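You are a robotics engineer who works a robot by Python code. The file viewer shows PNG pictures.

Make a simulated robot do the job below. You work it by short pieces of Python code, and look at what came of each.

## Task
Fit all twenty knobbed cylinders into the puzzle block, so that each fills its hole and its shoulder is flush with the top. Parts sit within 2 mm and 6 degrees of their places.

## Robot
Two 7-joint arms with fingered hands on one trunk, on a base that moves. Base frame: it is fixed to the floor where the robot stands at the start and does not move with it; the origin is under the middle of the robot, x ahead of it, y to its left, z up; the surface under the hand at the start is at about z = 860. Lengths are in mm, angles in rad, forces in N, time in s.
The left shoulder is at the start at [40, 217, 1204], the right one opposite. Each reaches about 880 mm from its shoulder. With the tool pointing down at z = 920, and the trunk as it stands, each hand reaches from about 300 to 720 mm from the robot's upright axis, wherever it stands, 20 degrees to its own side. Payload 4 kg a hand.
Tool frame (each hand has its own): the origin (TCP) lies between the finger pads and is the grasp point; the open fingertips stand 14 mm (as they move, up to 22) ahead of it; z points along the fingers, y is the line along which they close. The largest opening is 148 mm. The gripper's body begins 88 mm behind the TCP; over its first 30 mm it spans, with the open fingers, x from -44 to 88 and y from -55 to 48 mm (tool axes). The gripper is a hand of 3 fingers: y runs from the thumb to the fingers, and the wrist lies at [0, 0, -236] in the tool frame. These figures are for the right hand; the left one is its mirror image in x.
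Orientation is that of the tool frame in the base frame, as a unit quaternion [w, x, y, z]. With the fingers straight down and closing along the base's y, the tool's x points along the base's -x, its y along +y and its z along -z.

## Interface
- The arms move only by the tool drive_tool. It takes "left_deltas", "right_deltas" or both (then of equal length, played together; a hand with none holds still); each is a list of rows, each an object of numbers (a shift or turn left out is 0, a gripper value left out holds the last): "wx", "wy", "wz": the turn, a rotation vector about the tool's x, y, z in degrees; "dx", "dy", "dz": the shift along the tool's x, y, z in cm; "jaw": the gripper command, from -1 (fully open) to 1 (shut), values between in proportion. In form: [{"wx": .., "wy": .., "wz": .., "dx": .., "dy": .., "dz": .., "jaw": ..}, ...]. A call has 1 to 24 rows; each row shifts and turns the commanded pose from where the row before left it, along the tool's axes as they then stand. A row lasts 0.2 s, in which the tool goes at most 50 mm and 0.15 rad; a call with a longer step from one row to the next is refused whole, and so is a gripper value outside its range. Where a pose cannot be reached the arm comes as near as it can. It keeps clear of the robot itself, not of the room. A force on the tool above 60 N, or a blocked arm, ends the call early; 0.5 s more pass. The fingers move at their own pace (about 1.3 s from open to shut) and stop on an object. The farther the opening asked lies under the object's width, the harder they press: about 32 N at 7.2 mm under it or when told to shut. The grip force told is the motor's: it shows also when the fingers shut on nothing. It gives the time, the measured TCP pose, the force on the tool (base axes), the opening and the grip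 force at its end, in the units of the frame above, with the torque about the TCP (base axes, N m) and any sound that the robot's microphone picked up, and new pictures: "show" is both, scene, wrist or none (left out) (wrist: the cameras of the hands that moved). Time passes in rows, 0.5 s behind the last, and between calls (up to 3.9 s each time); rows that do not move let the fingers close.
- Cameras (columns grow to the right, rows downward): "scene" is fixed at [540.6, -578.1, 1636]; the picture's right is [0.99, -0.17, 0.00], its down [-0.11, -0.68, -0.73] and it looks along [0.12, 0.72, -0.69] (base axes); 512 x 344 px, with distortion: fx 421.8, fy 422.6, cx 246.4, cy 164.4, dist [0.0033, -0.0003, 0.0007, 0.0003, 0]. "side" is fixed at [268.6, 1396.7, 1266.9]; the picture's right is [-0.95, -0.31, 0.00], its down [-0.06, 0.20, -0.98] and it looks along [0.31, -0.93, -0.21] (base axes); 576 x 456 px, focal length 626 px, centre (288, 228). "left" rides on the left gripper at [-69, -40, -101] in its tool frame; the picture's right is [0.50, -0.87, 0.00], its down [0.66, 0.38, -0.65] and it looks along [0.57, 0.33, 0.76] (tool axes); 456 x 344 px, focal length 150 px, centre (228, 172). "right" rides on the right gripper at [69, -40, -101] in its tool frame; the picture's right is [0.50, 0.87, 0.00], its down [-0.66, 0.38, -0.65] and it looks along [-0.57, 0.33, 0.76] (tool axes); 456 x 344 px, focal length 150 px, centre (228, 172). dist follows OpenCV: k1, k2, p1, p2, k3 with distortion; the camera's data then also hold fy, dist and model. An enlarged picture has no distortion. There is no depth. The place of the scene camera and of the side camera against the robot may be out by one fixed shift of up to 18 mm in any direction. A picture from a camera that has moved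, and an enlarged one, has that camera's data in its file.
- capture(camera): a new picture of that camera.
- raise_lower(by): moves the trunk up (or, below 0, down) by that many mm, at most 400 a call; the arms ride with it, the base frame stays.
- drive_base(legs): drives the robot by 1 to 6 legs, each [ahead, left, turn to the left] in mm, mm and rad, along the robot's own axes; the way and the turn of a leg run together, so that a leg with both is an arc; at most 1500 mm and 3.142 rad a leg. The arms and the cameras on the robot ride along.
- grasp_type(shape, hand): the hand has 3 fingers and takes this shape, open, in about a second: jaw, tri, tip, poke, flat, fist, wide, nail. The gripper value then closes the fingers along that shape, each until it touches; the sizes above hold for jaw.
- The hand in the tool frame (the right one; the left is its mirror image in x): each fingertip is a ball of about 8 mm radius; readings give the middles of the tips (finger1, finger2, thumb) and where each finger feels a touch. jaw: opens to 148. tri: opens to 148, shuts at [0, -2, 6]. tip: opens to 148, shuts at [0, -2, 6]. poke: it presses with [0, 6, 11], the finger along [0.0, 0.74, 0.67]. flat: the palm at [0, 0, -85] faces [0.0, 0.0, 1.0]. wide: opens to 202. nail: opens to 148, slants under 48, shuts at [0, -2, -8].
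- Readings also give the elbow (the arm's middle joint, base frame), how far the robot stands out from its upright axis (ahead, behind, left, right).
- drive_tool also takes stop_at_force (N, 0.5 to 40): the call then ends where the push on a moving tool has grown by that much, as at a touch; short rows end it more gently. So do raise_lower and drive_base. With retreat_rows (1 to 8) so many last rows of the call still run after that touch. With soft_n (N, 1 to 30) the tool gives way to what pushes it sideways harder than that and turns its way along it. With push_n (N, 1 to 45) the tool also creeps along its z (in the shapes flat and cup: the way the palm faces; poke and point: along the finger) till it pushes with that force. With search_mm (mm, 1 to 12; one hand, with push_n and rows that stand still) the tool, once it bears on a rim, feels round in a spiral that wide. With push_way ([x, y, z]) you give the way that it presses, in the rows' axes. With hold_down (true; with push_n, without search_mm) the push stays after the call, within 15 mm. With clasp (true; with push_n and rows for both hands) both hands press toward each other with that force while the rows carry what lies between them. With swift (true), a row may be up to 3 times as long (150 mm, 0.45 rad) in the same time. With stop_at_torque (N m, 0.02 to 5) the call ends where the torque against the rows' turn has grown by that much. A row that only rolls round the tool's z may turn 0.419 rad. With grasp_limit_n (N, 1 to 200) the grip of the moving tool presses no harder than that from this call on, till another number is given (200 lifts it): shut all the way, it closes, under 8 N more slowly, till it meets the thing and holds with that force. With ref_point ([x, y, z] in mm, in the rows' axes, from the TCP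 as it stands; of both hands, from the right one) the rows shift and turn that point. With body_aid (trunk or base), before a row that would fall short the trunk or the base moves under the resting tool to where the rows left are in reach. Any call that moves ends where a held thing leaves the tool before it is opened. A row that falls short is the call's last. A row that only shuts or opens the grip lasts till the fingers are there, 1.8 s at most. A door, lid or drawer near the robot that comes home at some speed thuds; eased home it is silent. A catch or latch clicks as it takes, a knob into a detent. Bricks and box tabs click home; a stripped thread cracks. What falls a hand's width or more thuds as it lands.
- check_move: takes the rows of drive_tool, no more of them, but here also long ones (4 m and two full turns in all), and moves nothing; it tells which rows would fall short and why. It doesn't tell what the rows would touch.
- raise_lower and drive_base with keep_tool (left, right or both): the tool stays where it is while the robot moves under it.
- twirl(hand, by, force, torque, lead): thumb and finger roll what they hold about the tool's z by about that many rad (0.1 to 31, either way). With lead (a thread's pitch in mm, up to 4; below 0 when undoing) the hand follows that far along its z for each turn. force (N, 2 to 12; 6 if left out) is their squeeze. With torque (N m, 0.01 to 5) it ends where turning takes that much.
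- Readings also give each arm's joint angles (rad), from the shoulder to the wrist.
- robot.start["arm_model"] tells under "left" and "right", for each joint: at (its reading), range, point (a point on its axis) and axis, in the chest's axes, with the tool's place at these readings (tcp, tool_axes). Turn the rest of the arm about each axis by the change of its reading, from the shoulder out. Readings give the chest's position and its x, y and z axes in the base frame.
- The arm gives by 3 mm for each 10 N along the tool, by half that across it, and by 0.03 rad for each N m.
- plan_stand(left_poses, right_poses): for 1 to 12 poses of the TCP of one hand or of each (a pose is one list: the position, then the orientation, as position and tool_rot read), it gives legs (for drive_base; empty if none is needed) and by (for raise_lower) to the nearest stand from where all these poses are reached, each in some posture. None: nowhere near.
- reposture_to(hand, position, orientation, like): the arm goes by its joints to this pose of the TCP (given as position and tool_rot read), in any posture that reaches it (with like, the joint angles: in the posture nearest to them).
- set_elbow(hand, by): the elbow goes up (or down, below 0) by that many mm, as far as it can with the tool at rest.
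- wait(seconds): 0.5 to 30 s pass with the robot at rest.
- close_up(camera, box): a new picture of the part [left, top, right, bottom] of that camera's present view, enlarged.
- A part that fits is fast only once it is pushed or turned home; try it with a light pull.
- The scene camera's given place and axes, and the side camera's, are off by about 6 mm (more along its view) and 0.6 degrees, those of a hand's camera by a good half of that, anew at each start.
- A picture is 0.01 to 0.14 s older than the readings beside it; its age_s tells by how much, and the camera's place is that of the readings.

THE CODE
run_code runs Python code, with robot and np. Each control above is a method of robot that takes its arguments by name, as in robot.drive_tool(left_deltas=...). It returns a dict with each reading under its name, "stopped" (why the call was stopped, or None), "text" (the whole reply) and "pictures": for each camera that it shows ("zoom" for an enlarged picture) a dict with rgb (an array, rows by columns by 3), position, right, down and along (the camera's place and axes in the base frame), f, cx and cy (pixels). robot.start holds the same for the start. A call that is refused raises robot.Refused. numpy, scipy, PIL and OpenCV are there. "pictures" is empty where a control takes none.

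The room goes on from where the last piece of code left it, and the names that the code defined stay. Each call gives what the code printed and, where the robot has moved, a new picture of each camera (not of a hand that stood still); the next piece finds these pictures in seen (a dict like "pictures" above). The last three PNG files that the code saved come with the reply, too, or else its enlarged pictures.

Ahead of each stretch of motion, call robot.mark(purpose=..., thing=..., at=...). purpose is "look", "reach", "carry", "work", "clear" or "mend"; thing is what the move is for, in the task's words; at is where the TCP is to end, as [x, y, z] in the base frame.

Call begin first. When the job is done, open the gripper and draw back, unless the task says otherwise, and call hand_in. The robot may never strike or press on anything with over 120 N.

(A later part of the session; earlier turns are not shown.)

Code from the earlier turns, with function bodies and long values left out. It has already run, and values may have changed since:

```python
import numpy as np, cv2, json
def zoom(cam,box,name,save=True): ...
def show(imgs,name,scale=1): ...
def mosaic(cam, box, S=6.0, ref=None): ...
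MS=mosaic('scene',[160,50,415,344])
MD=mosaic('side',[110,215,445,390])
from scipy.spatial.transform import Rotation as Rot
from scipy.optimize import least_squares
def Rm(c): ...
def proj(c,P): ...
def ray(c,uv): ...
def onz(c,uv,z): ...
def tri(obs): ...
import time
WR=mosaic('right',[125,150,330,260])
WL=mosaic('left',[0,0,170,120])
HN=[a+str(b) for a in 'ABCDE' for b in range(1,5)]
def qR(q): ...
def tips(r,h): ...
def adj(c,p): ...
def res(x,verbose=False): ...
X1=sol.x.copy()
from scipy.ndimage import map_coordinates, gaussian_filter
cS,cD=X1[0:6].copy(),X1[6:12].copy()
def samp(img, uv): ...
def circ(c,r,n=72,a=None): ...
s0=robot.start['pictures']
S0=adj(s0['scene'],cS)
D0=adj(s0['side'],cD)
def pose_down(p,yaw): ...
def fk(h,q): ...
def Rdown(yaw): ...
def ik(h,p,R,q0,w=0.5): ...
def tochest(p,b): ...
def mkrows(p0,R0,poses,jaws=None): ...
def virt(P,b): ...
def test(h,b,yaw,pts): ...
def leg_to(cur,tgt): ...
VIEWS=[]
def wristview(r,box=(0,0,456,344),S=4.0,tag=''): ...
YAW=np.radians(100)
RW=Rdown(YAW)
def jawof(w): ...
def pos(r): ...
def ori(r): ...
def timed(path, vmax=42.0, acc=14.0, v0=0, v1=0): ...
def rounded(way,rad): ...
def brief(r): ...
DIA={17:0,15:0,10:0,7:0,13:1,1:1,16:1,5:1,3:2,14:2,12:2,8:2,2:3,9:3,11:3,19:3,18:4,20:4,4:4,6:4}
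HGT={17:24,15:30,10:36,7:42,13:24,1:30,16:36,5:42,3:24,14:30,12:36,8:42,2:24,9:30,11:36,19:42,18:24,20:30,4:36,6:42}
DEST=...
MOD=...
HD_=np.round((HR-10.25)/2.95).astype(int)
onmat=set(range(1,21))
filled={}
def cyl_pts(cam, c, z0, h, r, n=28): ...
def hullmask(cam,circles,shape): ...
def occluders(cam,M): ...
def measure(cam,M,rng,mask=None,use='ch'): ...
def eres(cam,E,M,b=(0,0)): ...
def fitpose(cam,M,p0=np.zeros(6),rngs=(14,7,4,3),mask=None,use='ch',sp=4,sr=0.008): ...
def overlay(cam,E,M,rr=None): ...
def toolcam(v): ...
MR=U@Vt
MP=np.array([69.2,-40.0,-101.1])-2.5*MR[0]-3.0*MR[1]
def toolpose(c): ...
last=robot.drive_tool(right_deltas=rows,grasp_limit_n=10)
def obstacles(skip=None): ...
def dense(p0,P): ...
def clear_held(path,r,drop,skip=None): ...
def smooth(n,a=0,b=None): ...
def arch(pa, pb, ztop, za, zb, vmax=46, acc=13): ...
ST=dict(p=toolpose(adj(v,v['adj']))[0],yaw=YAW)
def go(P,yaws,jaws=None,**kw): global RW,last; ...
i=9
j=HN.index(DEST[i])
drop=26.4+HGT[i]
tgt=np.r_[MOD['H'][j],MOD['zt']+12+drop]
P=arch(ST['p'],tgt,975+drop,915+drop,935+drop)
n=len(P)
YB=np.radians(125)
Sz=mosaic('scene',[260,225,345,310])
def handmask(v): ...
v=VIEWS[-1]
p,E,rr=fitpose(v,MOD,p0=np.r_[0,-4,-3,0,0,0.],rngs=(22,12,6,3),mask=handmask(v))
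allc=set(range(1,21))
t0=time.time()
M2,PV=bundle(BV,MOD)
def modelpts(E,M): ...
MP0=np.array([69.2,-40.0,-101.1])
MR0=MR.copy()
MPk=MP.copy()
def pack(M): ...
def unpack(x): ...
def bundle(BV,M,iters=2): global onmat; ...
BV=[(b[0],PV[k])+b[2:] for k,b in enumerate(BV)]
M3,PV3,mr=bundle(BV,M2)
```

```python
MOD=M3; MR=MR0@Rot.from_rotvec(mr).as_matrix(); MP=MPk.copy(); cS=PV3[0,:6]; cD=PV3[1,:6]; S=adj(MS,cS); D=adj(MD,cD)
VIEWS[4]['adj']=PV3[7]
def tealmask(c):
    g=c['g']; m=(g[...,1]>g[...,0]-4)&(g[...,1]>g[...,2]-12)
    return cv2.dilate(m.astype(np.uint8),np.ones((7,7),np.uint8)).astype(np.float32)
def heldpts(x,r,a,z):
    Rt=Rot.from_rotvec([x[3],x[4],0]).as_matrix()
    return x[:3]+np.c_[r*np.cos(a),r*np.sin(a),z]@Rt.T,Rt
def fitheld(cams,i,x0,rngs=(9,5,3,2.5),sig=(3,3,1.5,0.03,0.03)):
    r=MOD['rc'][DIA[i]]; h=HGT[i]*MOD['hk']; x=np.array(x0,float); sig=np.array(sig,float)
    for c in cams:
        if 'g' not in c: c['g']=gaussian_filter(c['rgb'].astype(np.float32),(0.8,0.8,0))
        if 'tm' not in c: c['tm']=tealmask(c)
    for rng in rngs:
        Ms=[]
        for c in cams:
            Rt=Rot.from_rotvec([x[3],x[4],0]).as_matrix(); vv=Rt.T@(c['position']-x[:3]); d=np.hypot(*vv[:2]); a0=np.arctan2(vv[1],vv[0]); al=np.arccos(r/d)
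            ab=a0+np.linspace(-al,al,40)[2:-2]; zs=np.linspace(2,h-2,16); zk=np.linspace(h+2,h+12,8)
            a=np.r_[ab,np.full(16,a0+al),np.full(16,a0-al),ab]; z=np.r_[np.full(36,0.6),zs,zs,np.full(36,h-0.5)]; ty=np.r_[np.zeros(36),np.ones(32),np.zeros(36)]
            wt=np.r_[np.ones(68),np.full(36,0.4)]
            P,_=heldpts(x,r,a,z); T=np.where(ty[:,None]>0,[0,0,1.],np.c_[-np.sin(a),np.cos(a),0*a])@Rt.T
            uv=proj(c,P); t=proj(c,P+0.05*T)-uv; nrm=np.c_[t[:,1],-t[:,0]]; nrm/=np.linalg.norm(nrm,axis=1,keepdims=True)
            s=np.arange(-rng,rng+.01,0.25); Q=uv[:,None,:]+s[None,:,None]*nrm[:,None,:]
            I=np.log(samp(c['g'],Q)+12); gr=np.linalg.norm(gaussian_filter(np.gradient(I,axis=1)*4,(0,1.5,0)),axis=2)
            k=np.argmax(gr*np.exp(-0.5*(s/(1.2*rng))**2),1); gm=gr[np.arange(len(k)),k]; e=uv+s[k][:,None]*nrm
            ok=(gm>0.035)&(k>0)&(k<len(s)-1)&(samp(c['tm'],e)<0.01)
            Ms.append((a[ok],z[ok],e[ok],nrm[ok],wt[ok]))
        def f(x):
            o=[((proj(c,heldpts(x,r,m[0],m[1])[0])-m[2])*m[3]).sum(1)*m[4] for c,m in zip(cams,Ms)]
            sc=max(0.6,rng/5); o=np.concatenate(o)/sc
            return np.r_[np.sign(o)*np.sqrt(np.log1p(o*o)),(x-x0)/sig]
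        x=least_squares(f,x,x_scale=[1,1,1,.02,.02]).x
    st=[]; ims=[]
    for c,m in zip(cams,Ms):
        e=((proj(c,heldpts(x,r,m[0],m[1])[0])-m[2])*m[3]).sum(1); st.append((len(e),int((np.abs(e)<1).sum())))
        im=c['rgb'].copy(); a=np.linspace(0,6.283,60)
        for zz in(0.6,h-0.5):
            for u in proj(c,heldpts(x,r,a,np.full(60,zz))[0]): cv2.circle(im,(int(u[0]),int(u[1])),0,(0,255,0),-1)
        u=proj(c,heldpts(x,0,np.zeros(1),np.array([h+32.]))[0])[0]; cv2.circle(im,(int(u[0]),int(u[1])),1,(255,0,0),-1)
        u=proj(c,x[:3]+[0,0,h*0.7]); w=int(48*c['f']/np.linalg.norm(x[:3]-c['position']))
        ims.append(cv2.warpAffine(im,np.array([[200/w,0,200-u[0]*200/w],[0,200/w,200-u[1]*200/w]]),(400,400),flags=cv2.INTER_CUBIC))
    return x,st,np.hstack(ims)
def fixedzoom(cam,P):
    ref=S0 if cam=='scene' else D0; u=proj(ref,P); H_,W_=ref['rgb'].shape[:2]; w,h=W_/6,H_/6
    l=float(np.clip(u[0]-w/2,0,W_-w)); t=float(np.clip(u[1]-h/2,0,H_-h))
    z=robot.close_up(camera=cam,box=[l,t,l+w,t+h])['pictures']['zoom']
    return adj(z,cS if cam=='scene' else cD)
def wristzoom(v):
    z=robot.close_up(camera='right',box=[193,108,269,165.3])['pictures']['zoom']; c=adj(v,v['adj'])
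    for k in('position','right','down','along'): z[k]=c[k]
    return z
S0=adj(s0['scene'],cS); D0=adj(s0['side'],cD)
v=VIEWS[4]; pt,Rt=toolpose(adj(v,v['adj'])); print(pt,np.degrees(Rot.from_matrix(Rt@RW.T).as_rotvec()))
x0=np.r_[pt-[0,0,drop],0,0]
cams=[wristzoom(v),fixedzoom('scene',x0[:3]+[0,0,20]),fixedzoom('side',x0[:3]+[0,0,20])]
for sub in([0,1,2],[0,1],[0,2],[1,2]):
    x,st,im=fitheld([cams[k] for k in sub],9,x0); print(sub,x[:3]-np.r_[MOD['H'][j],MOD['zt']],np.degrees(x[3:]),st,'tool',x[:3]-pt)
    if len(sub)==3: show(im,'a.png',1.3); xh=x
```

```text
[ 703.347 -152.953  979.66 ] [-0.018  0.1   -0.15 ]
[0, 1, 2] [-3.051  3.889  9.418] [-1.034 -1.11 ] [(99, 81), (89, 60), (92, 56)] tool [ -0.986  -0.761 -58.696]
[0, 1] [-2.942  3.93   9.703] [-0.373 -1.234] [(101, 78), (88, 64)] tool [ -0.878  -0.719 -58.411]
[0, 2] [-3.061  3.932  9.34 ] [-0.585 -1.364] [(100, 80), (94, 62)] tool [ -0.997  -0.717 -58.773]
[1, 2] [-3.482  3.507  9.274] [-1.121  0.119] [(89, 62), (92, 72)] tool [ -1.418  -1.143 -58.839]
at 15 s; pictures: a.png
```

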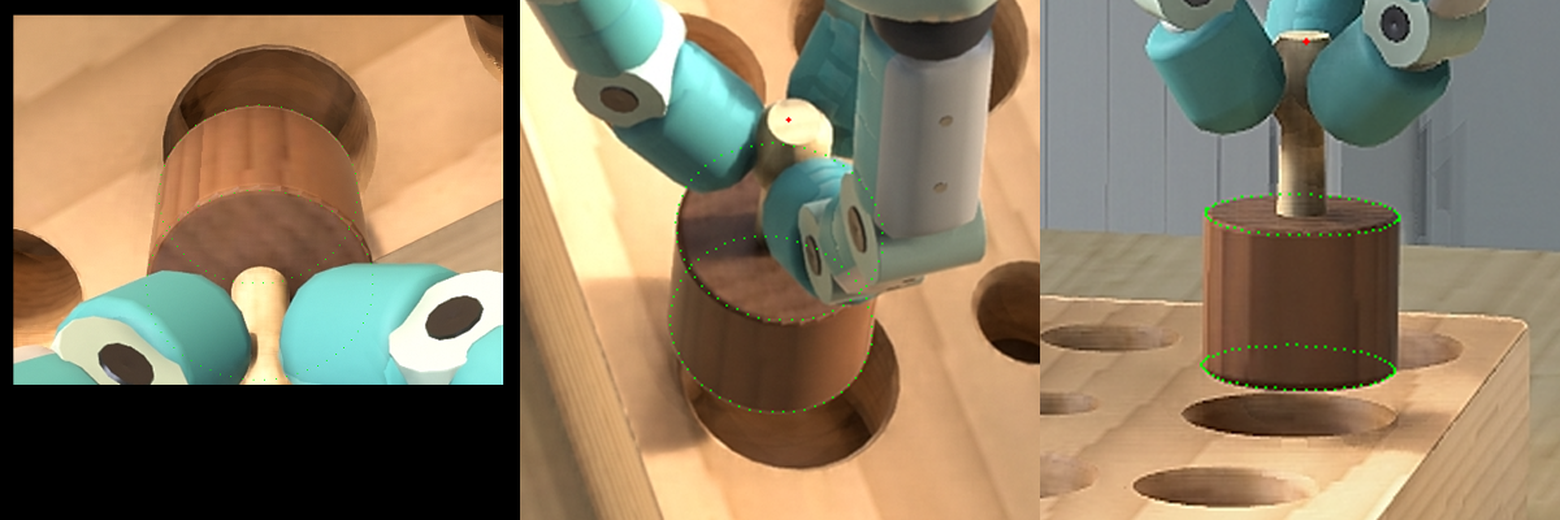

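```python
def insert(i,j,xh,pt,extra=0.5,fstop=5):
    off=xh[:3]-np.r_[MOD['H'][j],MOD['zt']]; ST['p']=pt.copy(); h=HGT[i]*MOD['hk']
    a=pt+[-off[0],-off[1],-max(0,off[2]-5)]; b=np.r_[a[:2],pt[2]-off[2]-h-extra]
    n=int(np.ceil((a[2]-b[2])/5.0)); P=np.vstack([a,np.linspace(a,b,n+1)[1:]])
    r=go(P,[ST['yaw']]*len(P),stop_at_force=fstop,check=False); print('aim',b.round(1),r.get('right_touch')); return r
insert(9,j,xh,pt); print(last['text'][-200:])
cams=[fixedzoom('scene',np.r_[MOD['H'][j],925]),fixedzoom('side',np.r_[MOD['H'][j],925])]
show(np.hstack([cv2.resize(c['rgb'],(int(c['rgb'].shape[1]*456/c['rgb'].shape[0]),456)) for c in cams]),'a.png',1.2)
v=wristview(last,(0,0,456,260),tag='D1in'); p,E,rr=fitpose(v,MOD,p0=np.r_[2,0,-2.6,0,0,0.],mask=handmask(v)); v['adj']=p; print(p,len(E),np.median(np.abs(rr)),toolpose(adj(v,p))[0],ST['p'])
```

```text
t 16.9 stop None p [ 706.6 -157.3  940.8] rot [-0.05  0.15 -0.18] F [0.0, -0.1, 0.1] w 10.0 gf 10.3 q [1.744, 2.386, -1.628, 1.66, -2.36, 2.016, -0.873] el [438.7, -239.2, 1164.4]
aim [ 706.4 -156.8  939.9] [[5.8, 1.9, 4.5], [-6.5, 3.2, 5.1], [0.2, -6.4, 5.0]]
y, heading: [80.2, 151.8, 1.135]
stands out: [456.0, 276.0, 566.0, 805.0]
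chest position: [83.4, 150.7, 1205.5]
chest axes: [[0.4245, 0.9054, -0.0014], [-0.9054, 0.4245, 0.001], [0.0015, 0.0009, 1.0]]
[ 2.715 -0.424 -2.554  0.002  0.001  0.003  0.254 -0.166] 716 0.21986549561894433 [ 706.641 -156.992  940.453] [ 706.398 -156.842  939.91 ]
at 17 s; pictures: scene, right, side, a.png
```

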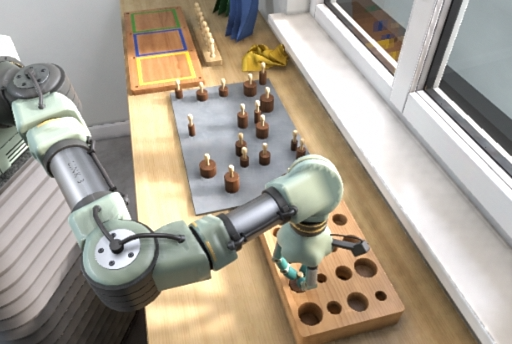

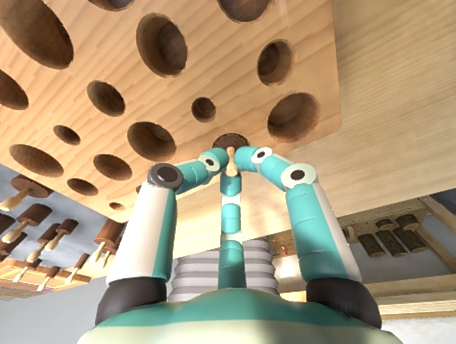

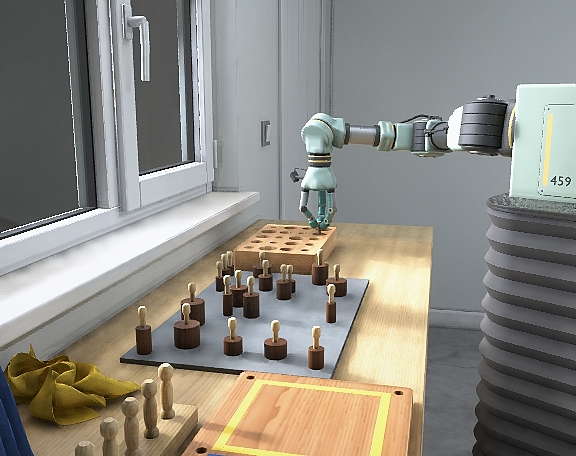

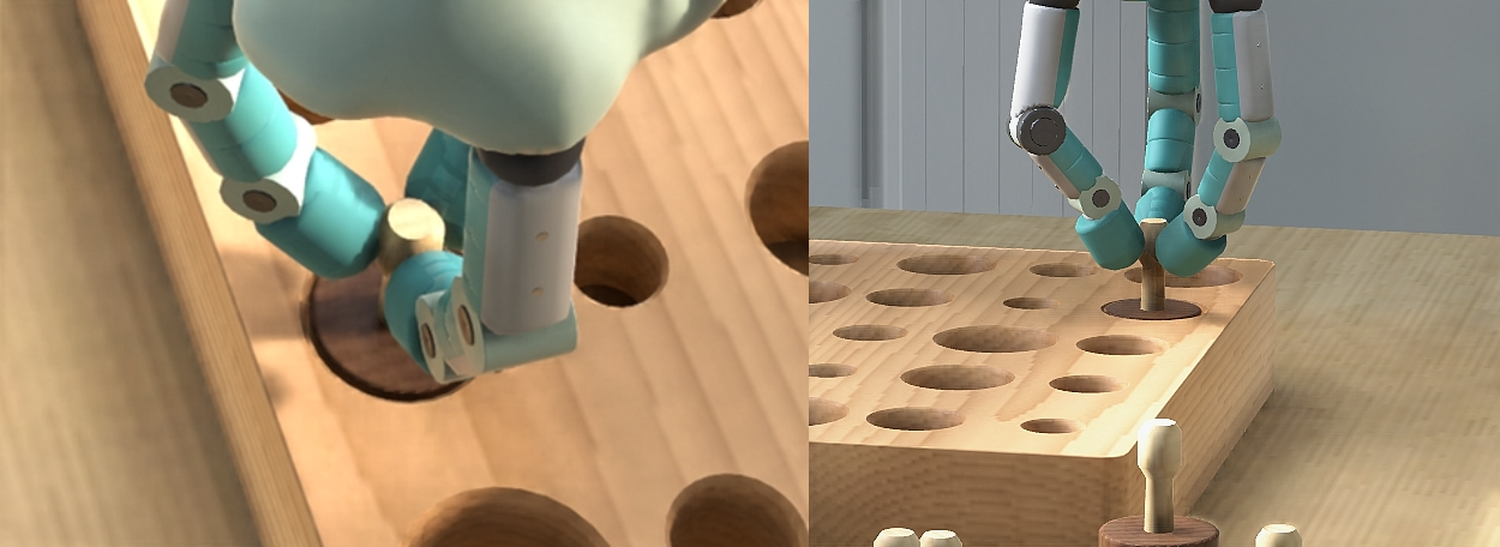

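```python
GOFF=Rdown(YB).T@np.array([-0.7,-0.6,0])   # grasp centre in the tool frame
WOPEN=26; GZ=28.5; KH=33
def fingerpts(p,yaw,w):
    R=Rdown(yaw); rt=w/2+8; out=[]
    prof=np.vstack([np.linspace([rt,4],[rt+15,-14],6),np.linspace([rt+15,-14],[rt+33,-40],6)[1:]])
    for a in np.radians([30,150,270]): out.append(np.c_[prof[:,0]*np.cos(a),prof[:,0]*np.sin(a),prof[:,1]])
    return np.array(p)+np.vstack(out)@R.T
def clear_fingers(p,yaw,w,skip=None,skipH=None):
    F=fingerpts(p,yaw,w); best=(999,None)
    for c,ro,zt,name in obstacles(skip):
        if name==skipH: continue
        dh=np.hypot(*(F[:,:2]-c).T)-ro; dz=F[:,2]-zt-1
        d=(np.where(dz>0,np.hypot(np.maximum(dh,0),dz),dh)-11).min()
        if d<best[0]: best=(round(float(d),1),name)
    return best
def grasp_pose(i,yaw): return np.r_[MOD['C'][i-1],MOD['zm']+HGT[i]*MOD['hk']+GZ]-Rdown(yaw)@GOFF
def pick_yaw(i):
    for dy in (0,-10,10,-20,20,-30,30,-40,-50,-60):
        y=YB+np.radians(dy); c=clear_fingers(grasp_pose(i,y),y,WOPEN,i)
        if c[0]>=7: return y,c
    return None,c
ORDER=[19,20,18,12,14,13,16,11,8,6,2,3,4,1,17,15,10,7,5]
keep=set(onmat)
for i in ORDER:
    y,c=pick_yaw(i); print(i,None if y is None else round(np.degrees(y)),c,end='; '); onmat.discard(i)
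onmat=keep
def locate(tag,use='ch'):
    v=wristview(last,(0,0,456,260),tag=tag)
    Rt=ori(last); p0=np.r_[Rt@(MP-MP0),Rt@np.array([0,-0.002,-0.003])]
    p,E,rr=fitpose(v,MOD,p0=p0,rngs=(14,7,4,3),mask=handmask(v),use=use,sp=2,sr=0.003); v['adj']=p; v['onmat']=set(onmat)
    pt,Rt=toolpose(adj(v,p)); good=int((np.abs(rr)<1).sum())
    print(' vision',pt.round(1),'-believed',(pt-ST['p']).round(1),'-read',(pt-pos(last)).round(1),'rot',np.degrees(Rot.from_matrix(Rt@RW.T).as_rotvec()).round(2),'edges',good,len(E))
    assert good>60 and np.linalg.norm(pt-pos(last))<5,'poor fit'
    ST['p']=pt; del v['g']; return v,pt
def release(i,j):
    global last
    robot.mark(purpose='clear',thing='knobbed cylinder',at=ST['p'].tolist())
    last=robot.drive_tool(right_deltas=[dict(jaw=jawof(WOPEN))]); filled[j]=i; print(' released',last['right_width'],last['stopped'])
    assert last['right_width']>WOPEN-4
def reach(i):
    y,c=pick_yaw(i); g=grasp_pose(i,y); hov=g+[0,0,30]
    P=arch(ST['p'],hov,1000,min(962,ST['p'][2]+22),max(hov[2]+2,964)); n=len(P); ys=ST['yaw']+(y-ST['yaw'])*smooth(n,3,n-2)
    Q=dense(ST['p'],P); cl=min((clear_fingers(q,yy,WOPEN) for q,yy in zip(Q,np.repeat(ys,8)) if q[2]>ST['p'][2]+15 or np.linalg.norm(q-ST['p'])>40),key=lambda t:t[0])
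    print('reach',i,'rows',n,'yaw',round(np.degrees(y)),'clear',c,cl); assert cl[0]>3
    robot.mark(purpose='reach',thing='knobbed cylinder',at=g.tolist())
    go(P,ys); assert last['stopped'] is None
def grasp(i):
    v,pt=locate('hover%d'%i); g=grasp_pose(i,ST['yaw'])
    P=timed(rounded([pt,[g[0],g[1],g[2]+16],g],[(7,7)]),vmax=14,acc=8); P=np.vstack([P,P[-1],P[-1]]); n=len(P)
    go(P,[ST['yaw']]*n,[None]*(n-1)+[1.0],grasp_limit_n=10,check=False)
    print(' touch',last.get('right_touch')); assert last['stopped'] is None and 6<last['right_width']<14 and len([t for t in last.get('right_touch',[]) if t is not None])==3
    onmat.discard(i)
ST['p']=toolpose(adj(v,v['adj']))[0]
print(); release(9,j); reach(19); grasp(19)
c=fixedzoom('side',ST['p']-[0,0,25]); c2=fixedzoom('scene',np.r_[MOD['H'][j],920])
show(np.hstack([cv2.resize(k['rgb'],(int(k['rgb'].shape[1]*456/k['rgb'].shape[0]),456)) for k in(c,c2)]),'a.png')
```

```text
19 125 (39.4, 20); 20 125 (46.2, 12); 18 125 (24.0, 17); 12 145 (8.2, 13); 14 125 (13.5, 13); 13 125 (67.5, 11); 16 125 (16.6, 15); 11 125 (20.1, 8); 8 135 (8.6, 7); 6 125 (34.4, 7); 2 125 (18.3, 1); 3 125 (37.2, 4); 4 125 (14.2, 5); 1 125 (128.2, 10); 17 125 (77.1, 15); 15 125 (97.9, 7); 10 125 (131.1, 7); 7 125 (156.7, 5); 5 125 (999, None); 
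 released 26.8 None
reach 19 rows 12 yaw 125 clear (39.4, 20) (4.7, 'D1')
t 21.0 stop None p [620.2 148.  972.7] rot [-0.1   0.05 -0.18] F [-0.1, 0.1, 0.1] w 26.9 gf 0.1 q [2.005, 1.895, -1.869, 2.3, -2.353, 2.169, 0.19] el [585.1, -127.2, 1161.4]
 vision [619.2 148.4 972.1] -believed [-0.3  0.6  1. ] -read [-1.   0.4 -0.6] rot [-0.1   0.09 -0.18] edges 416 429
t 23.9 stop None p [620.1 149.2 941. ] rot [-0.05  0.15 -0.18] F [-0.4, 0.4, -0.3] w 11.4 gf 9.4 q [1.998, 1.909, -1.981, 2.293, -2.358, 2.033, 0.253] el [581.3, -130.6, 1156.2]
 touch [[7.1, 2.9, 4.7], [-5.1, 2.7, 5.2], [0.1, -6.0, 5.5]]
at 24 s; pictures: scene, right, side, a.png
```

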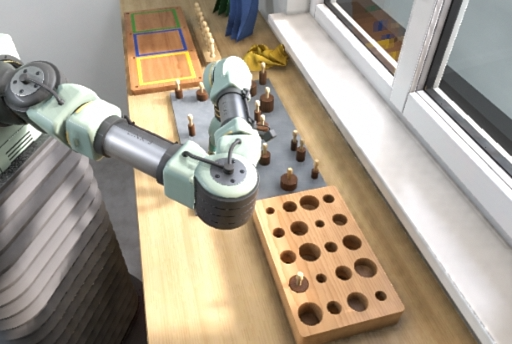

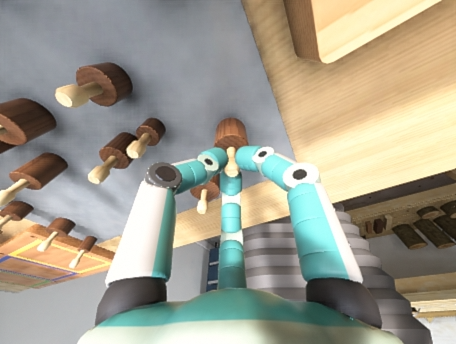

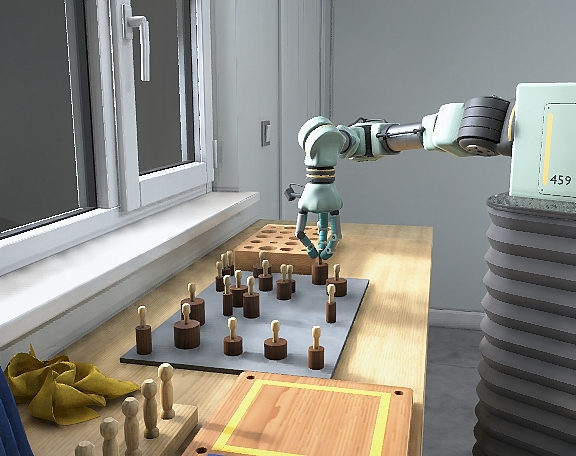

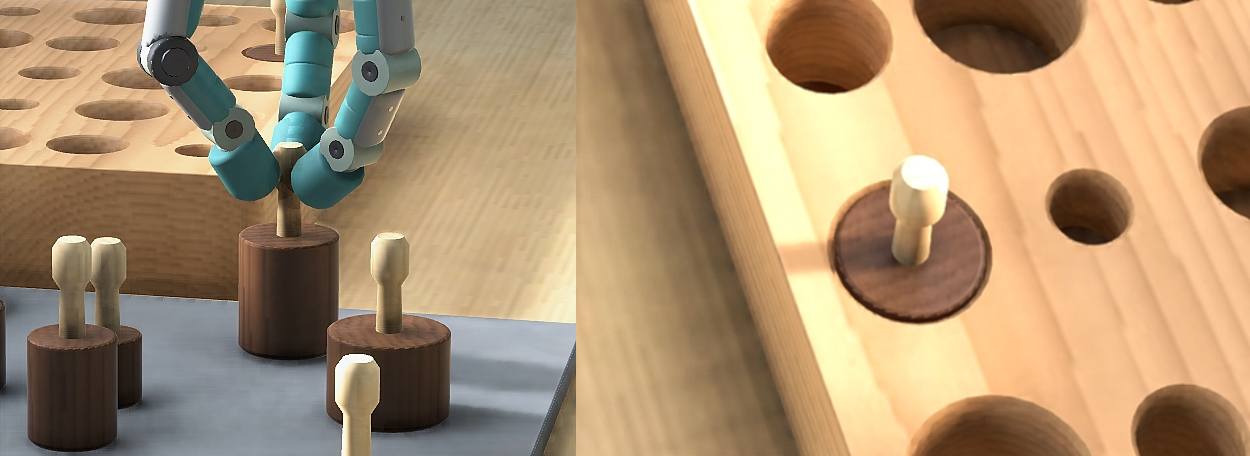

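```python
HOLE=MOD['H'].copy(); HD0=HD_.copy()
MOD['rh']=np.r_[MOD['rh'][:5],MOD['rc']+0.1]
def refresh_filled():
    # use the seated cylinders' own top edges as landmarks
    for j,i in filled.items():
        if j in SEAT: continue
        HD_[j]=HD0[j]+5
        c=fixedzoom('scene',np.r_[HOLE[j],MOD['zt']]); E=measure(c,MOD,5,None,'h'); E=E[E[:,1]==j]
        if len(E)<22: continue
        def f(x):
            M=dict(MOD); M['H']=MOD['H'].copy(); M['H'][j]=HOLE[j]+x[:2]; return np.r_[eres(c,E,M,(0,x[2])),x[2]]
        s=least_squares(f,[0,0,0],loss='cauchy',f_scale=0.6)
        if (np.abs(s.fun)<1).sum()>=20 and np.hypot(*s.x[:2])<1.6: SEAT[j]=s.x[:2]; MOD['H'][j]=HOLE[j]+s.x[:2]; print(' seated',HN[j],s.x.round(2))
SEAT={}
def carry(i):
    j=HN.index(DEST[i]); drop=GZ+0.2+HGT[i]*MOD['hk']; assert j not in filled and HD0[j]==DIA[i]
    refresh_filled()
    tgt=np.r_[HOLE[j],MOD['zt']+10+drop]-Rdown(YB)@GOFF
    for ztop,za,zb in((965,895,930),(975,905,935),(980,920,940),(985,935,948),(990,948,950)):
        P=arch(ST['p'],tgt,ztop+drop,za+drop,zb+drop); Q=dense(ST['p'],P)
        r=MOD['rc'][DIA[i]]; c0=min(clear_held(Q[:1],r,drop,i)[0],clear_held(Q[-1:],r,drop,i)[0]); cl=clear_held(Q,r,drop,i)
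        # the block's near edge
        nb=Q[(Q[:,1]<HOLE[3,1]+32+r+12)&(Q[:,1]>HOLE[0,1]+20)&(np.hypot(*(Q[:,:2]-tgt[:2]).T)>15)]
        if cl[0]>=min(16,c0-1.5) and (len(nb)==0 or (nb[:,2]-drop).min()>MOD['zt']+15): break
    n=len(P); print('carry',i,DEST[i],'rows',n,'top',ztop,'clear',cl); assert cl[0]>8
    robot.mark(purpose='carry',thing='knobbed cylinder',at=[float(tgt[0]),float(tgt[1]),float(MOD['zt']+GZ)])
    go(P,ST['yaw']+(YB-ST['yaw'])*smooth(n,3,n-3)); assert last['stopped'] is None and last['right_width']>6
    return j
def aim(i,j,name='a.png'):
    v,pt=locate('over'+HN[j]); drop=GZ+0.2+HGT[i]*MOD['hk']
    x0=np.r_[pt+RW@GOFF-[0,0,drop],0,0]
    cams=[wristzoom(v),fixedzoom('scene',x0[:3]+[0,0,20]),fixedzoom('side',x0[:3]+[0,0,20])]
    x,st,im=fitheld(cams,i,x0); x2,_,_=fitheld(cams[1:],i,x0)
    print(' held-hole',(x[:3]-np.r_[HOLE[j],MOD['zt']]).round(2),'tilt',np.degrees(x[3:]).round(1),st,'vs nominal',(x-x0)[:3].round(1),'fixed cams only',(x2-x)[:3].round(1))
    show(im,name); AIMS.append(im); return x,pt,x2
AIMS=[]
j=carry(19); xh,pt,x2=aim(19,j)
```

```text
carry 19 C4 rows 12 top 965 clear (np.float64(44.1), 20)
t 26.8 stop None p [837.4 -83.5 991.4] rot [ 0.11  0.2  -0.03] F [0.5, -0.7, -1.3] w 10.9 gf 10.5 q [1.616, 1.95, -1.504, 1.173, -2.314, 2.049, -0.946] el [566.1, -151.2, 1203.0]
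 vision [838.5 -83.6 990.8] -believed [ 0.9 -1.1 -1.2] -read [ 1.1 -0.1 -0.6] rot [ 0.03  0.2  -0.14] edges 526 579
 held-hole [ 1.24 -1.67 10.41] tilt [-0.   0.2] [(102, 68), (96, 65), (85, 57)] vs nominal [ 0.4 -0.6  1.6] fixed cams only [-0.5 -0.5  0.2]
at 27 s; pictures: scene, right, side, a.png
```

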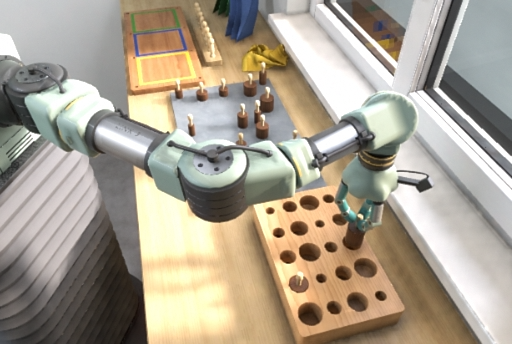

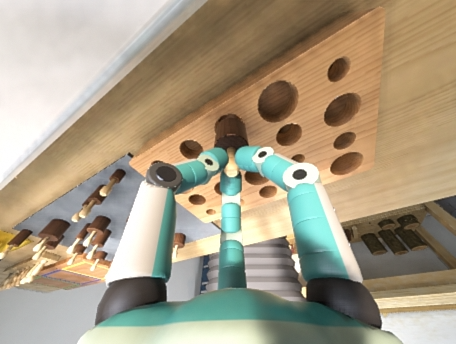

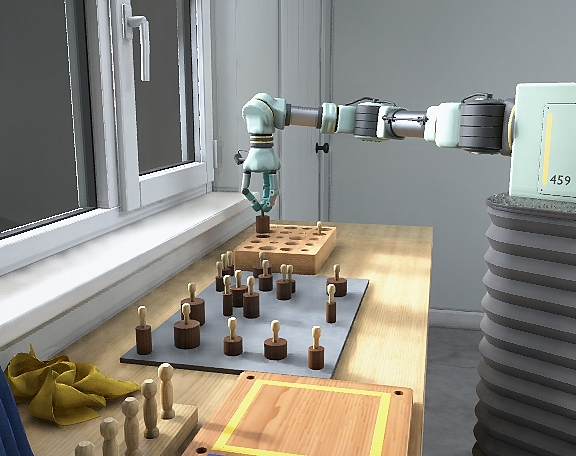

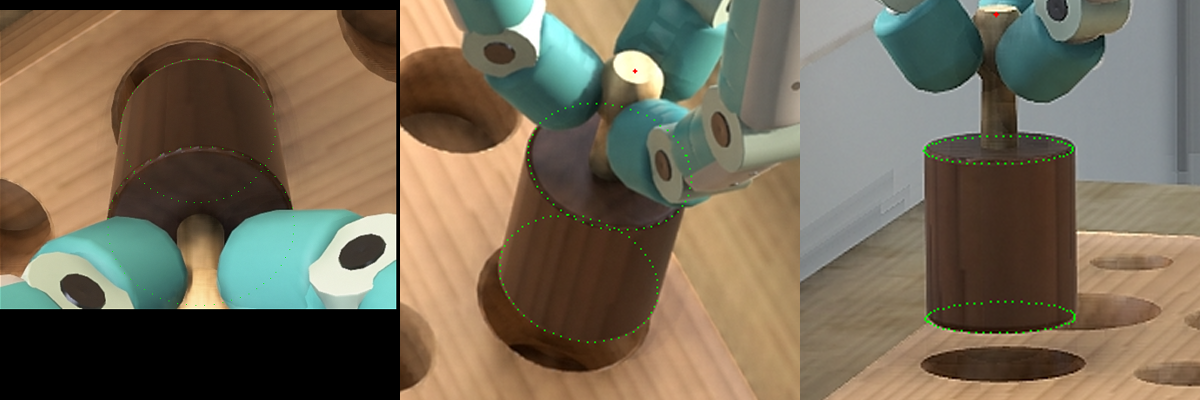

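```python
def holelook(j,v):
    c=adj(v,v['adj']); raw=dict(c,f=149.8,cx=228.,cy=172.); u=proj(raw,np.r_[HOLE[j],MOD['zt']])
    l=float(np.clip(u[0]-38,0,380)); t=float(np.clip(u[1]-28.6,0,286.6))
    z=robot.close_up(camera='right',box=[l,t,l+76,t+57.3])['pictures']['zoom']
    for k in('position','right','down','along'): z[k]=c[k]
    return unwrap(z,j)
def unwrap(z,j):
    c=HOLE[j]; R_=MOD['rh'][HD0[j]]; r=R_-1.2; zt=MOD['zt']
    vv=c-z['position'][:2]; a0=np.arctan2(vv[1],vv[0]); print(HN[j],'view angle',np.degrees(np.arctan2(np.hypot(*vv),z['position'][2]-zt)).round(1))
    a=a0+np.linspace(1.3,-1.3,300); d=np.arange(0,50,0.125)
    P=np.stack([np.broadcast_to(c[0]+r*np.cos(a),(400,300)),np.broadcast_to(c[1]+r*np.sin(a),(400,300)),np.broadcast_to((zt-d)[:,None],(400,300))],-1)
    uv=proj(z,P); I=samp(z['rgb'].astype(np.float32),uv); q=onz(z,uv,zt); m=np.hypot(q[...,0]-c[0],q[...,1]-c[1])<R_-0.8
    lo,hi=np.percentile(I[m].max(1)[-int(m.sum()*0.6):],[1,98]); I=np.clip((I-lo*0.3)/(hi*1.1-lo*0.3)*255,0,255); I[~m]=255; I=I.astype(np.uint8).copy()
    for dd in(24,30,36,42):
        cv2.line(I,(0,dd*8),(35,dd*8),(0,160,0),1); cv2.line(I,(265,dd*8),(299,dd*8),(0,160,0),1); cv2.putText(I,str(dd),(0,dd*8-2),0,0.4,(0,0,255))
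    cv2.putText(I,HN[j],(120,20),0,0.6,(0,0,255),2)
    u=proj(z,np.r_[c,zt]); w=1.6*R_*z['f']/((np.r_[c,zt]-z['position'])@Rm(z)[2])
    im=cv2.warpAffine(z['rgb'],np.array([[200/w,0,200-u[0]*200/w],[0,200/w,200-u[1]*200/w]]),(400,400),flags=cv2.INTER_CUBIC)
    return np.hstack([np.clip(im*1.7,0,255).astype(np.uint8),I])
show(holelook(19,VIEWS[-1]),'b.png',1.3)
def insert(i,j,xh,pt,extra=0.6,fstop=5):
    off=xh[:3]-np.r_[HOLE[j],MOD['zt']]; ST['p']=pt.copy(); h=HGT[i]*MOD['hk']
    a=pt+[-off[0],-off[1],-max(0,off[2]-5)]; b=np.r_[a[:2],pt[2]-off[2]-h-extra]
    n=int(np.ceil((a[2]-b[2])/5.0)); P=np.vstack([a,np.linspace(a,b,n+1)[1:]]); z0=pos(last)[2]
    r=go(P,[ST['yaw']]*len(P),stop_at_force=fstop,check=False); short=(pt[2]-b[2])-(z0-pos(r)[2]); print(' short by',round(short,1),r.get('right_touch'))
    return r['stopped'] is None and abs(short)<3
print(insert(19,j,xh,pt))
def seatview(j):
    cams=[fixedzoom('scene',np.r_[HOLE[j],925]),fixedzoom('side',np.r_[HOLE[j],925])]; out=[]
    for c in cams:
        u=proj(c,np.r_[HOLE[j],925]); w=40*c['f']/np.linalg.norm(np.r_[HOLE[j],925]-c['position'])
        out.append(cv2.warpAffine(c['rgb'],np.array([[200/w,0,200-u[0]*200/w],[0,200/w,200-u[1]*200/w]]),(400,400),flags=cv2.INTER_CUBIC))
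    return np.hstack(out)
show(seatview(j),'a.png')
```

```text
E4 view angle 32.1
t 29.5 stop None p [837.3 -80.4 939. ] rot [ 0.11  0.2  -0.03] F [0.2, -0.7, 1.7] w 11.0 gf 10.3 q [1.738, 1.96, -1.707, 1.183, -2.246, 1.901, -0.859] el [566.0, -153.8, 1178.8]
 short by 0.4 [[6.6, 3.2, 5.1], [-4.3, 2.7, 5.1], [-0.3, -5.7, 4.8]]
True
at 29 s; pictures: scene, right, side, b.png, a.png
```

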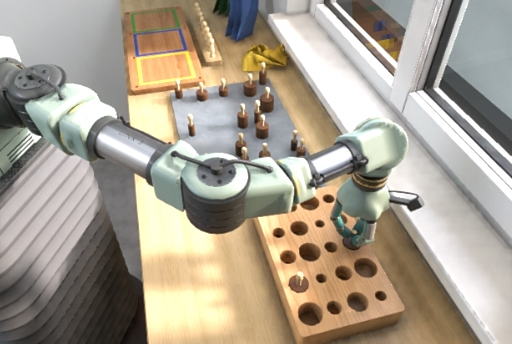

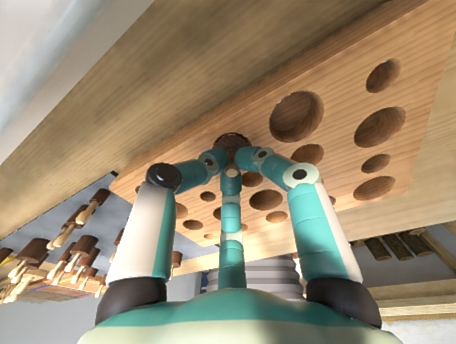

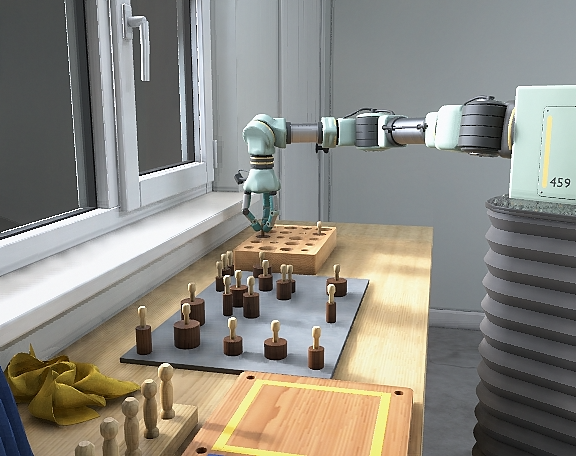

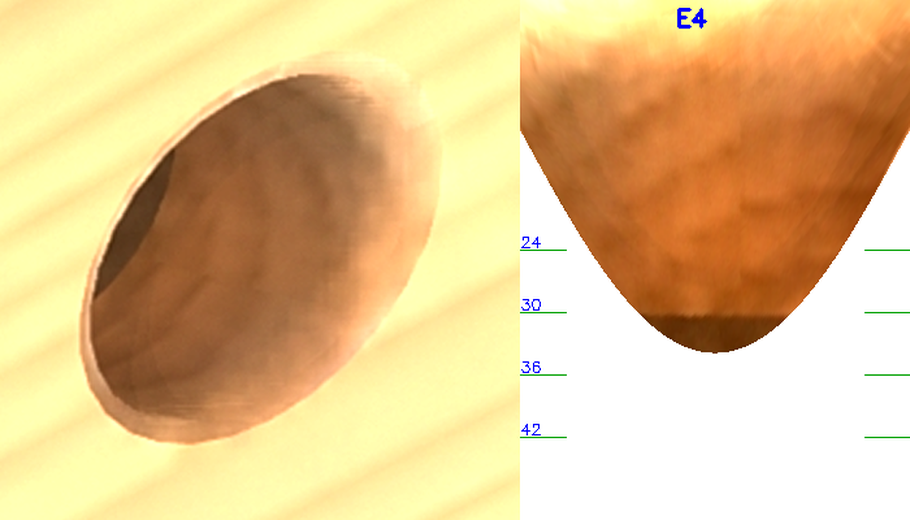

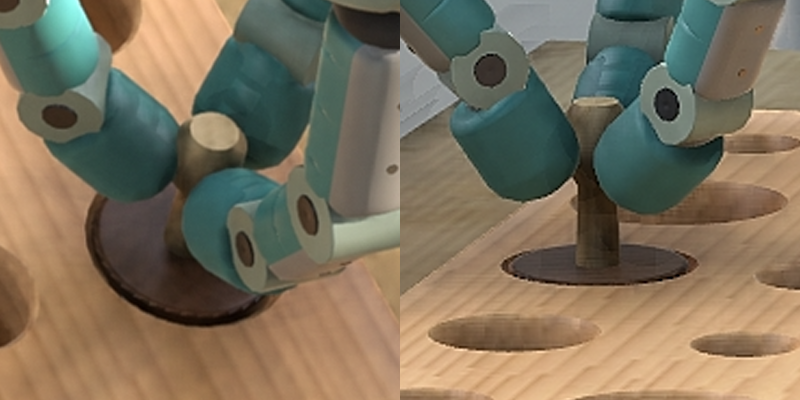

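```python
DEST[15]='E4'
release(19,j); reach(20); grasp(20); j=carry(20); xh,pt,x2=aim(20,j)
show(np.vstack([holelook(HN.index('B3'),VIEWS[-1]),holelook(HN.index('A4'),VIEWS[-1])]),'b.png')
```

```text
released 25.6 None
reach 20 rows 14 yaw 125 clear (46.2, 12) (3.2, 'C4')
t 33.9 stop None p [565.3 212.7 960.8] rot [-0.1   0.05 -0.18] F [-0.5, -0.1, -0.4] w 25.6 gf 0.2 q [1.909, 1.656, -1.906, 2.421, -2.22, 1.941, 0.663] el [626.8, -61.8, 1190.7]
 vision [566.3 213.9 960.6] -believed [-0.8  2.2  1.4] -read [ 1.   1.2 -0.2] rot [-0.02  0.1  -0.16] edges 315 346
t 36.4 stop None p [567.1 211.2 929.1] rot [-0.05  0.15 -0.18] F [0.0, 0.4, 0.2] w 8.8 gf 10.4 q [1.84, 1.662, -1.974, 2.416, -2.255, 1.808, 0.721] el [624.7, -63.3, 1189.8]
 touch [[5.7, 4.2, 5.6], [-7.3, 2.8, 5.2], [0.0, -4.5, 5.0]]
carry 20 A3 rows 12 top 965 clear (np.float64(49.6), 18)
t 39.2 stop None p [780.4  34.5 979.6] rot [ 0.    0.26 -0.03] F [0.9, 0.1, -0.5] w 8.8 gf 9.7 q [1.778, 1.941, -1.623, 1.632, -2.367, 2.126, -0.52] el [571.4, -145.8, 1179.5]
Traceback (most recent call last):
  File "code17", line 77, in fitpose
    f=least_squares(lambda x:np.r_[eres(adj(cam,x),E,M,x[6:]),(x[:3]-p0[:3])/sp,(x[3:6]-p0[3:6])/sr,x[6:]],p,loss='cauchy',f_scale=max(0.5,rng/6),x_scale=[1,1,1,.003,.003,.003,1,1]); p=f.x
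  File "code17", line 77, in <lambda>
    f=least_squares(lambda x:np.r_[eres(adj(cam,x),E,M,x[6:]),(x[:3]-p0[:3])/sp,(x[3:6]-p0[3:6])/sr,x[6:]],p,loss='cauchy',f_scale=max(0.5,rng/6),x_scale=[1,1,1,.003,.003,.003,1,1]); p=f.x
                                   ~~~~^^^^^^^^^^^^^^^^^^^^^^
  File "code17", line 71, in eres
    def eres(cam,E,M,b=(0,0)): return ((proj(cam,modelpts(E,M))-E[:,5:7])*E[:,7:9]).sum(1)+np.where(E[:,0]>0,b[1],b[0])
                                                 ~~~~~~~~^^^^^
  File "code23", line 7, in modelpts
    c=np.where(ish[:,None],M['H'][i],M['C'][i]); r=np.where(ish,M['rh'][d],M['rc'][d]); z=np.where(ish,M['zt'],M['zm'])+E[:,4]*M.get('hk',1.0)
                                                                           ~~~~~~~^^^
IndexError: index 8 is out of bounds for axis 0 with size 5
at 39 s; pictures: scene, right, side, 406_zoom.png, 407_zoom.png, 408_zoom.png
```

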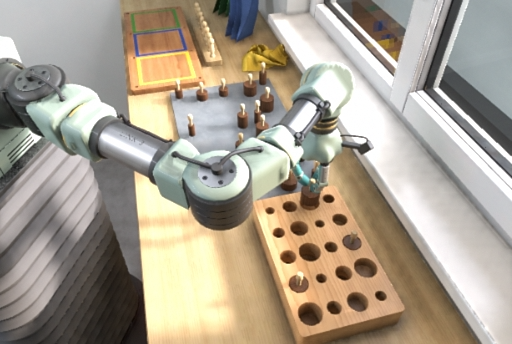

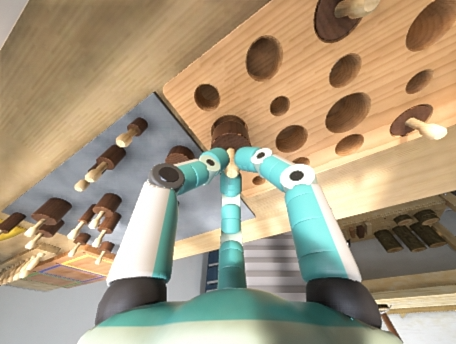

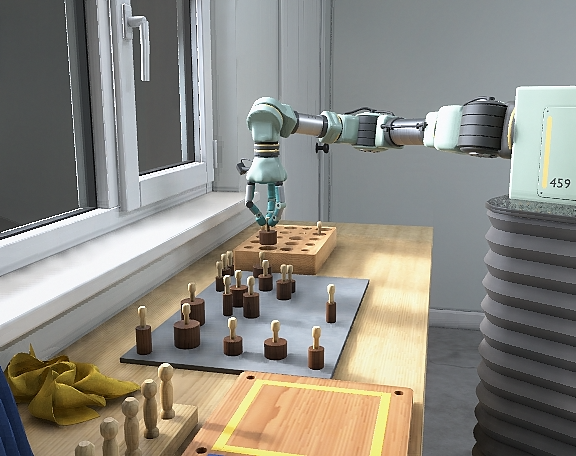

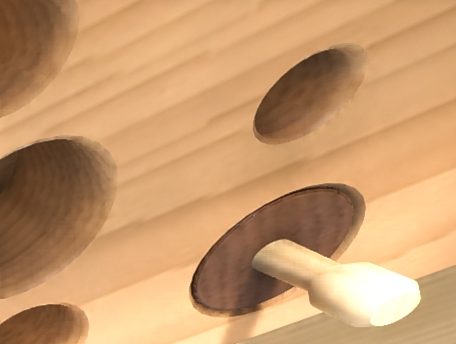

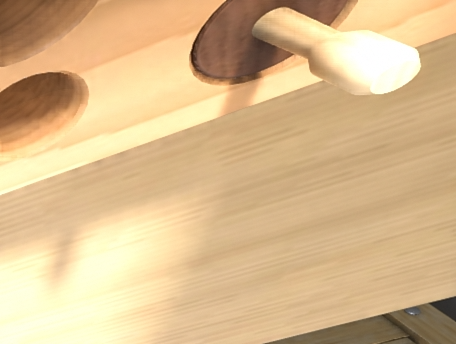

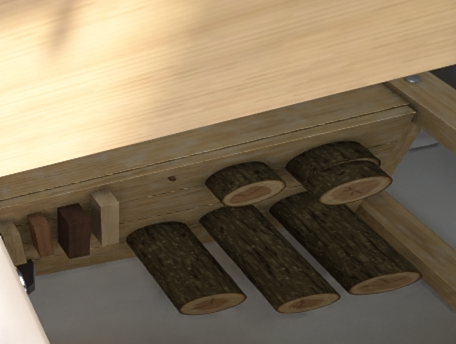

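```python
def modelpts(E,M):
    ish=E[:,0]>0; i=E[:,1].astype(int); d=E[:,2].astype(int)
    c=np.where(ish[:,None],M['H'][i],M['C'][i]); r=np.where(ish,M['rh'][d],M['rc'][d%5]); z=np.where(ish,M['zt'],M['zm'])+E[:,4]*M.get('hk',1.0)
    return np.c_[c[:,0]+r*np.cos(E[:,3]),c[:,1]+r*np.sin(E[:,3]),z]
def reach(i):
    y,c=pick_yaw(i); g=grasp_pose(i,y); hov=g+[0,0,30]
    P=arch(ST['p'],hov,1004,ST['p'][2]+27,max(hov[2]+2,966)); n=len(P); ys=ST['yaw']+(y-ST['yaw'])*smooth(n,3,n-2)
    Q=dense(ST['p'],P); cl=min((clear_fingers(q,yy,WOPEN) for q,yy in zip(Q,np.repeat(ys,8)) if q[2]>ST['p'][2]+15 or np.linalg.norm(q-ST['p'])>40),key=lambda t:t[0])
    print('reach',i,'rows',n,'yaw',round(np.degrees(y)),'clear',c,cl); assert cl[0]>3
    robot.mark(purpose='reach',thing='knobbed cylinder',at=g.tolist())
    go(P,ys); assert last['stopped'] is None
refresh_filled(); print(SEAT)
xh,pt,x2=aim(20,j)
show(np.vstack([holelook(HN.index('B3'),VIEWS[-1]),holelook(HN.index('A4'),VIEWS[-1])]),'b.png')
```

```text
{}
 vision [781.   35.2 979.5] -believed [ 0.6 -1.6 -0.6] -read [ 0.6  0.7 -0.1] rot [-0.01  0.17 -0.15] edges 674 728
 held-hole [-0.78 -0.4  11.1 ] tilt [1.1 0.9] [(99, 63), (96, 77), (103, 84)] vs nominal [-1.4  1.2  1.7] fixed cams only [-0.  -0.2  0.1]
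B3 view angle 24.7
A4 view angle 16.4
at 39 s; pictures: a.png, b.png
```

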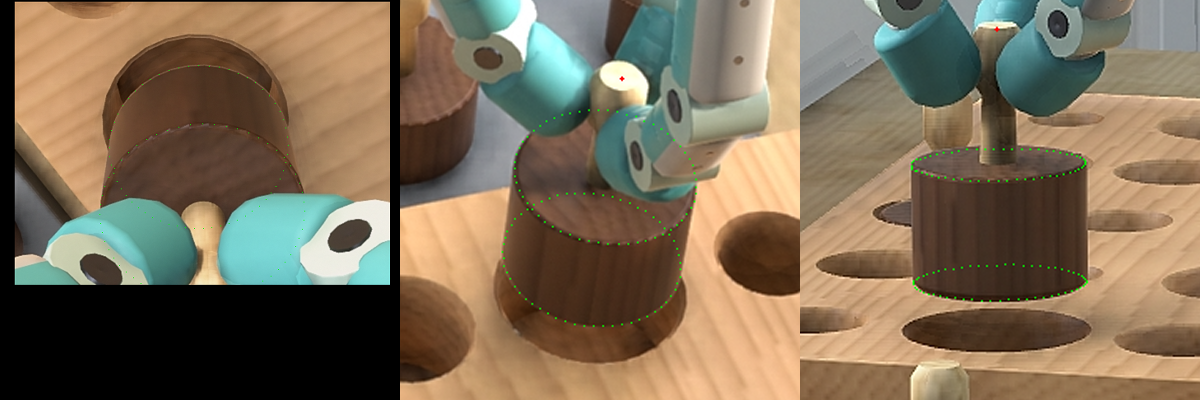

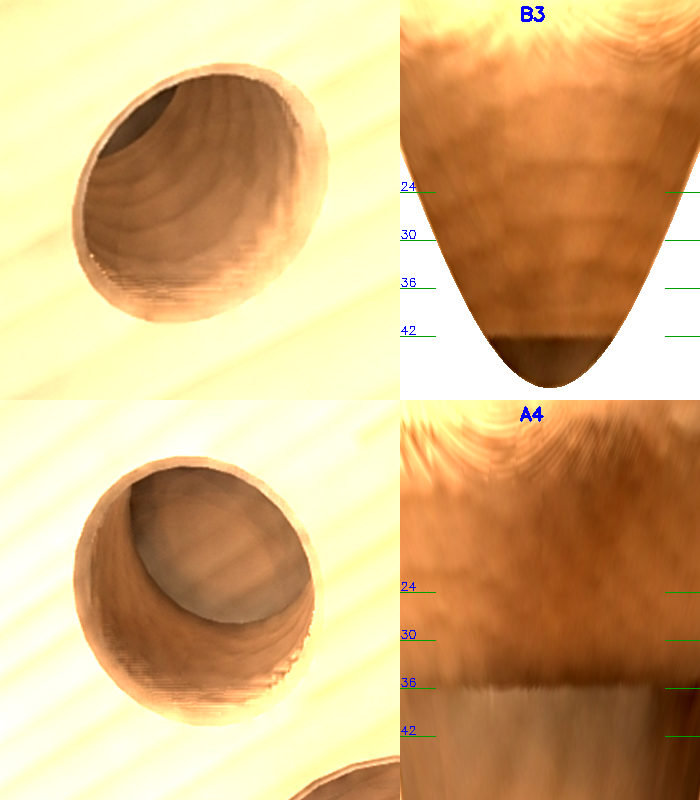

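```python
DEST[7]='B3'; DEST[10]='A1'; assert len(set(DEST.values()))==20
ok=insert(20,j,xh,pt); sv=seatview(j); show(sv,'b.png'); assert ok
for jj in filled:
    c=fixedzoom('scene',np.r_[HOLE[jj],MOD['zt']]); E=measure(c,MOD,5,None,'h'); E=E[E[:,1]==jj]; print(HN[jj],len(E),eres(c,E,MOD).round(1))
release(20,j); reach(18); grasp(18); j=carry(18); xh,pt,x2=aim(18,j)
```

```text
t 41.5 stop None p [781.9  36.2 939.3] rot [ 0.11  0.2  -0.03] F [0.3, 0.3, 1.0] w 8.8 gf 10.3 q [1.869, 1.955, -1.794, 1.627, -2.335, 1.995, -0.454] el [571.1, -147.7, 1160.5]
 short by 1.2 [[5.7, 3.8, 6.4], [-6.6, 3.2, 5.0], [-1.1, -4.8, 4.6]]
D1 20 [-4.7 -4.5 -4.2 -0.2 -0.2 -2.2 -0.5 -2.2 -1.5 -3.5 -3.7 -3.7 -4.2 -4.  -4.5 -4.5 -3.5 -3.7 -3.5 -2.7]
C4 16 [-4.5 -4.2 -4.  -3.7 -3.7 -4.  -4.  -4.  -4.7 -4.7 -4.2 -4.  -4.2 -4.5 -4.  -4.7]
 released 26.0 None
reach 18 rows 8 yaw 125 clear (24.0, 17) (3.1, 'A3')
t 44.7 stop None p [759.5 133.3 953. ] rot [ 0.    0.   -0.18] F [-1.1, -0.2, -0.3] w 26.1 gf 0.1 q [1.869, 1.789, -1.827, 1.747, -2.274, 1.976, -0.159] el [602.0, -103.3, 1182.9]
 vision [758.7 134.  954. ] -believed [0.5 0.1 0.8] -read [-0.8  0.7  1. ] rot [-0.03  0.07 -0.15] edges 525 560
t 47.1 stop None p [757.9 134.3 922.1] rot [ 0.05  0.1  -0.18] F [-0.2, 0.0, -1.1] w 8.4 gf 9.5 q [1.861, 1.789, -1.922, 1.744, -2.218, 1.829, -0.084] el [604.0, -100.9, 1177.8]
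 touch [[6.2, 3.3, 6.0], [-6.8, 3.9, 5.1], [1.1, -5.2, 5.2]]
 seated A3 [0.07 0.   3.8 ]
carry 18 D4 rows 12 top 975 clear (np.float64(21.0), 'C4')
t 50.0 stop None p [ 841.7 -143.7  973.6] rot [ 0.05  0.1  -0.03] F [0.1, 0.2, -0.8] w 8.1 gf 9.2 q [1.682, 1.967, -1.552, 0.986, -2.346, 2.025, -1.138] el [560.2, -155.0, 1194.1]
 vision [ 842.8 -144.2  972.8] -believed [-0.5  0.  -1.4] -read [ 1.1 -0.5 -0.8] rot [ 0.05  0.13 -0.14] edges 342 360
 held-hole [-0.55 -0.18 10.62] tilt [-0.1  0. ] [(97, 53), (93, 73), (94, 75)] vs nominal [-0.  -0.2  2. ] fixed cams only [-0.1  0.   0.1]
at 50 s; pictures: scene, right, side, b.png, a.png
```

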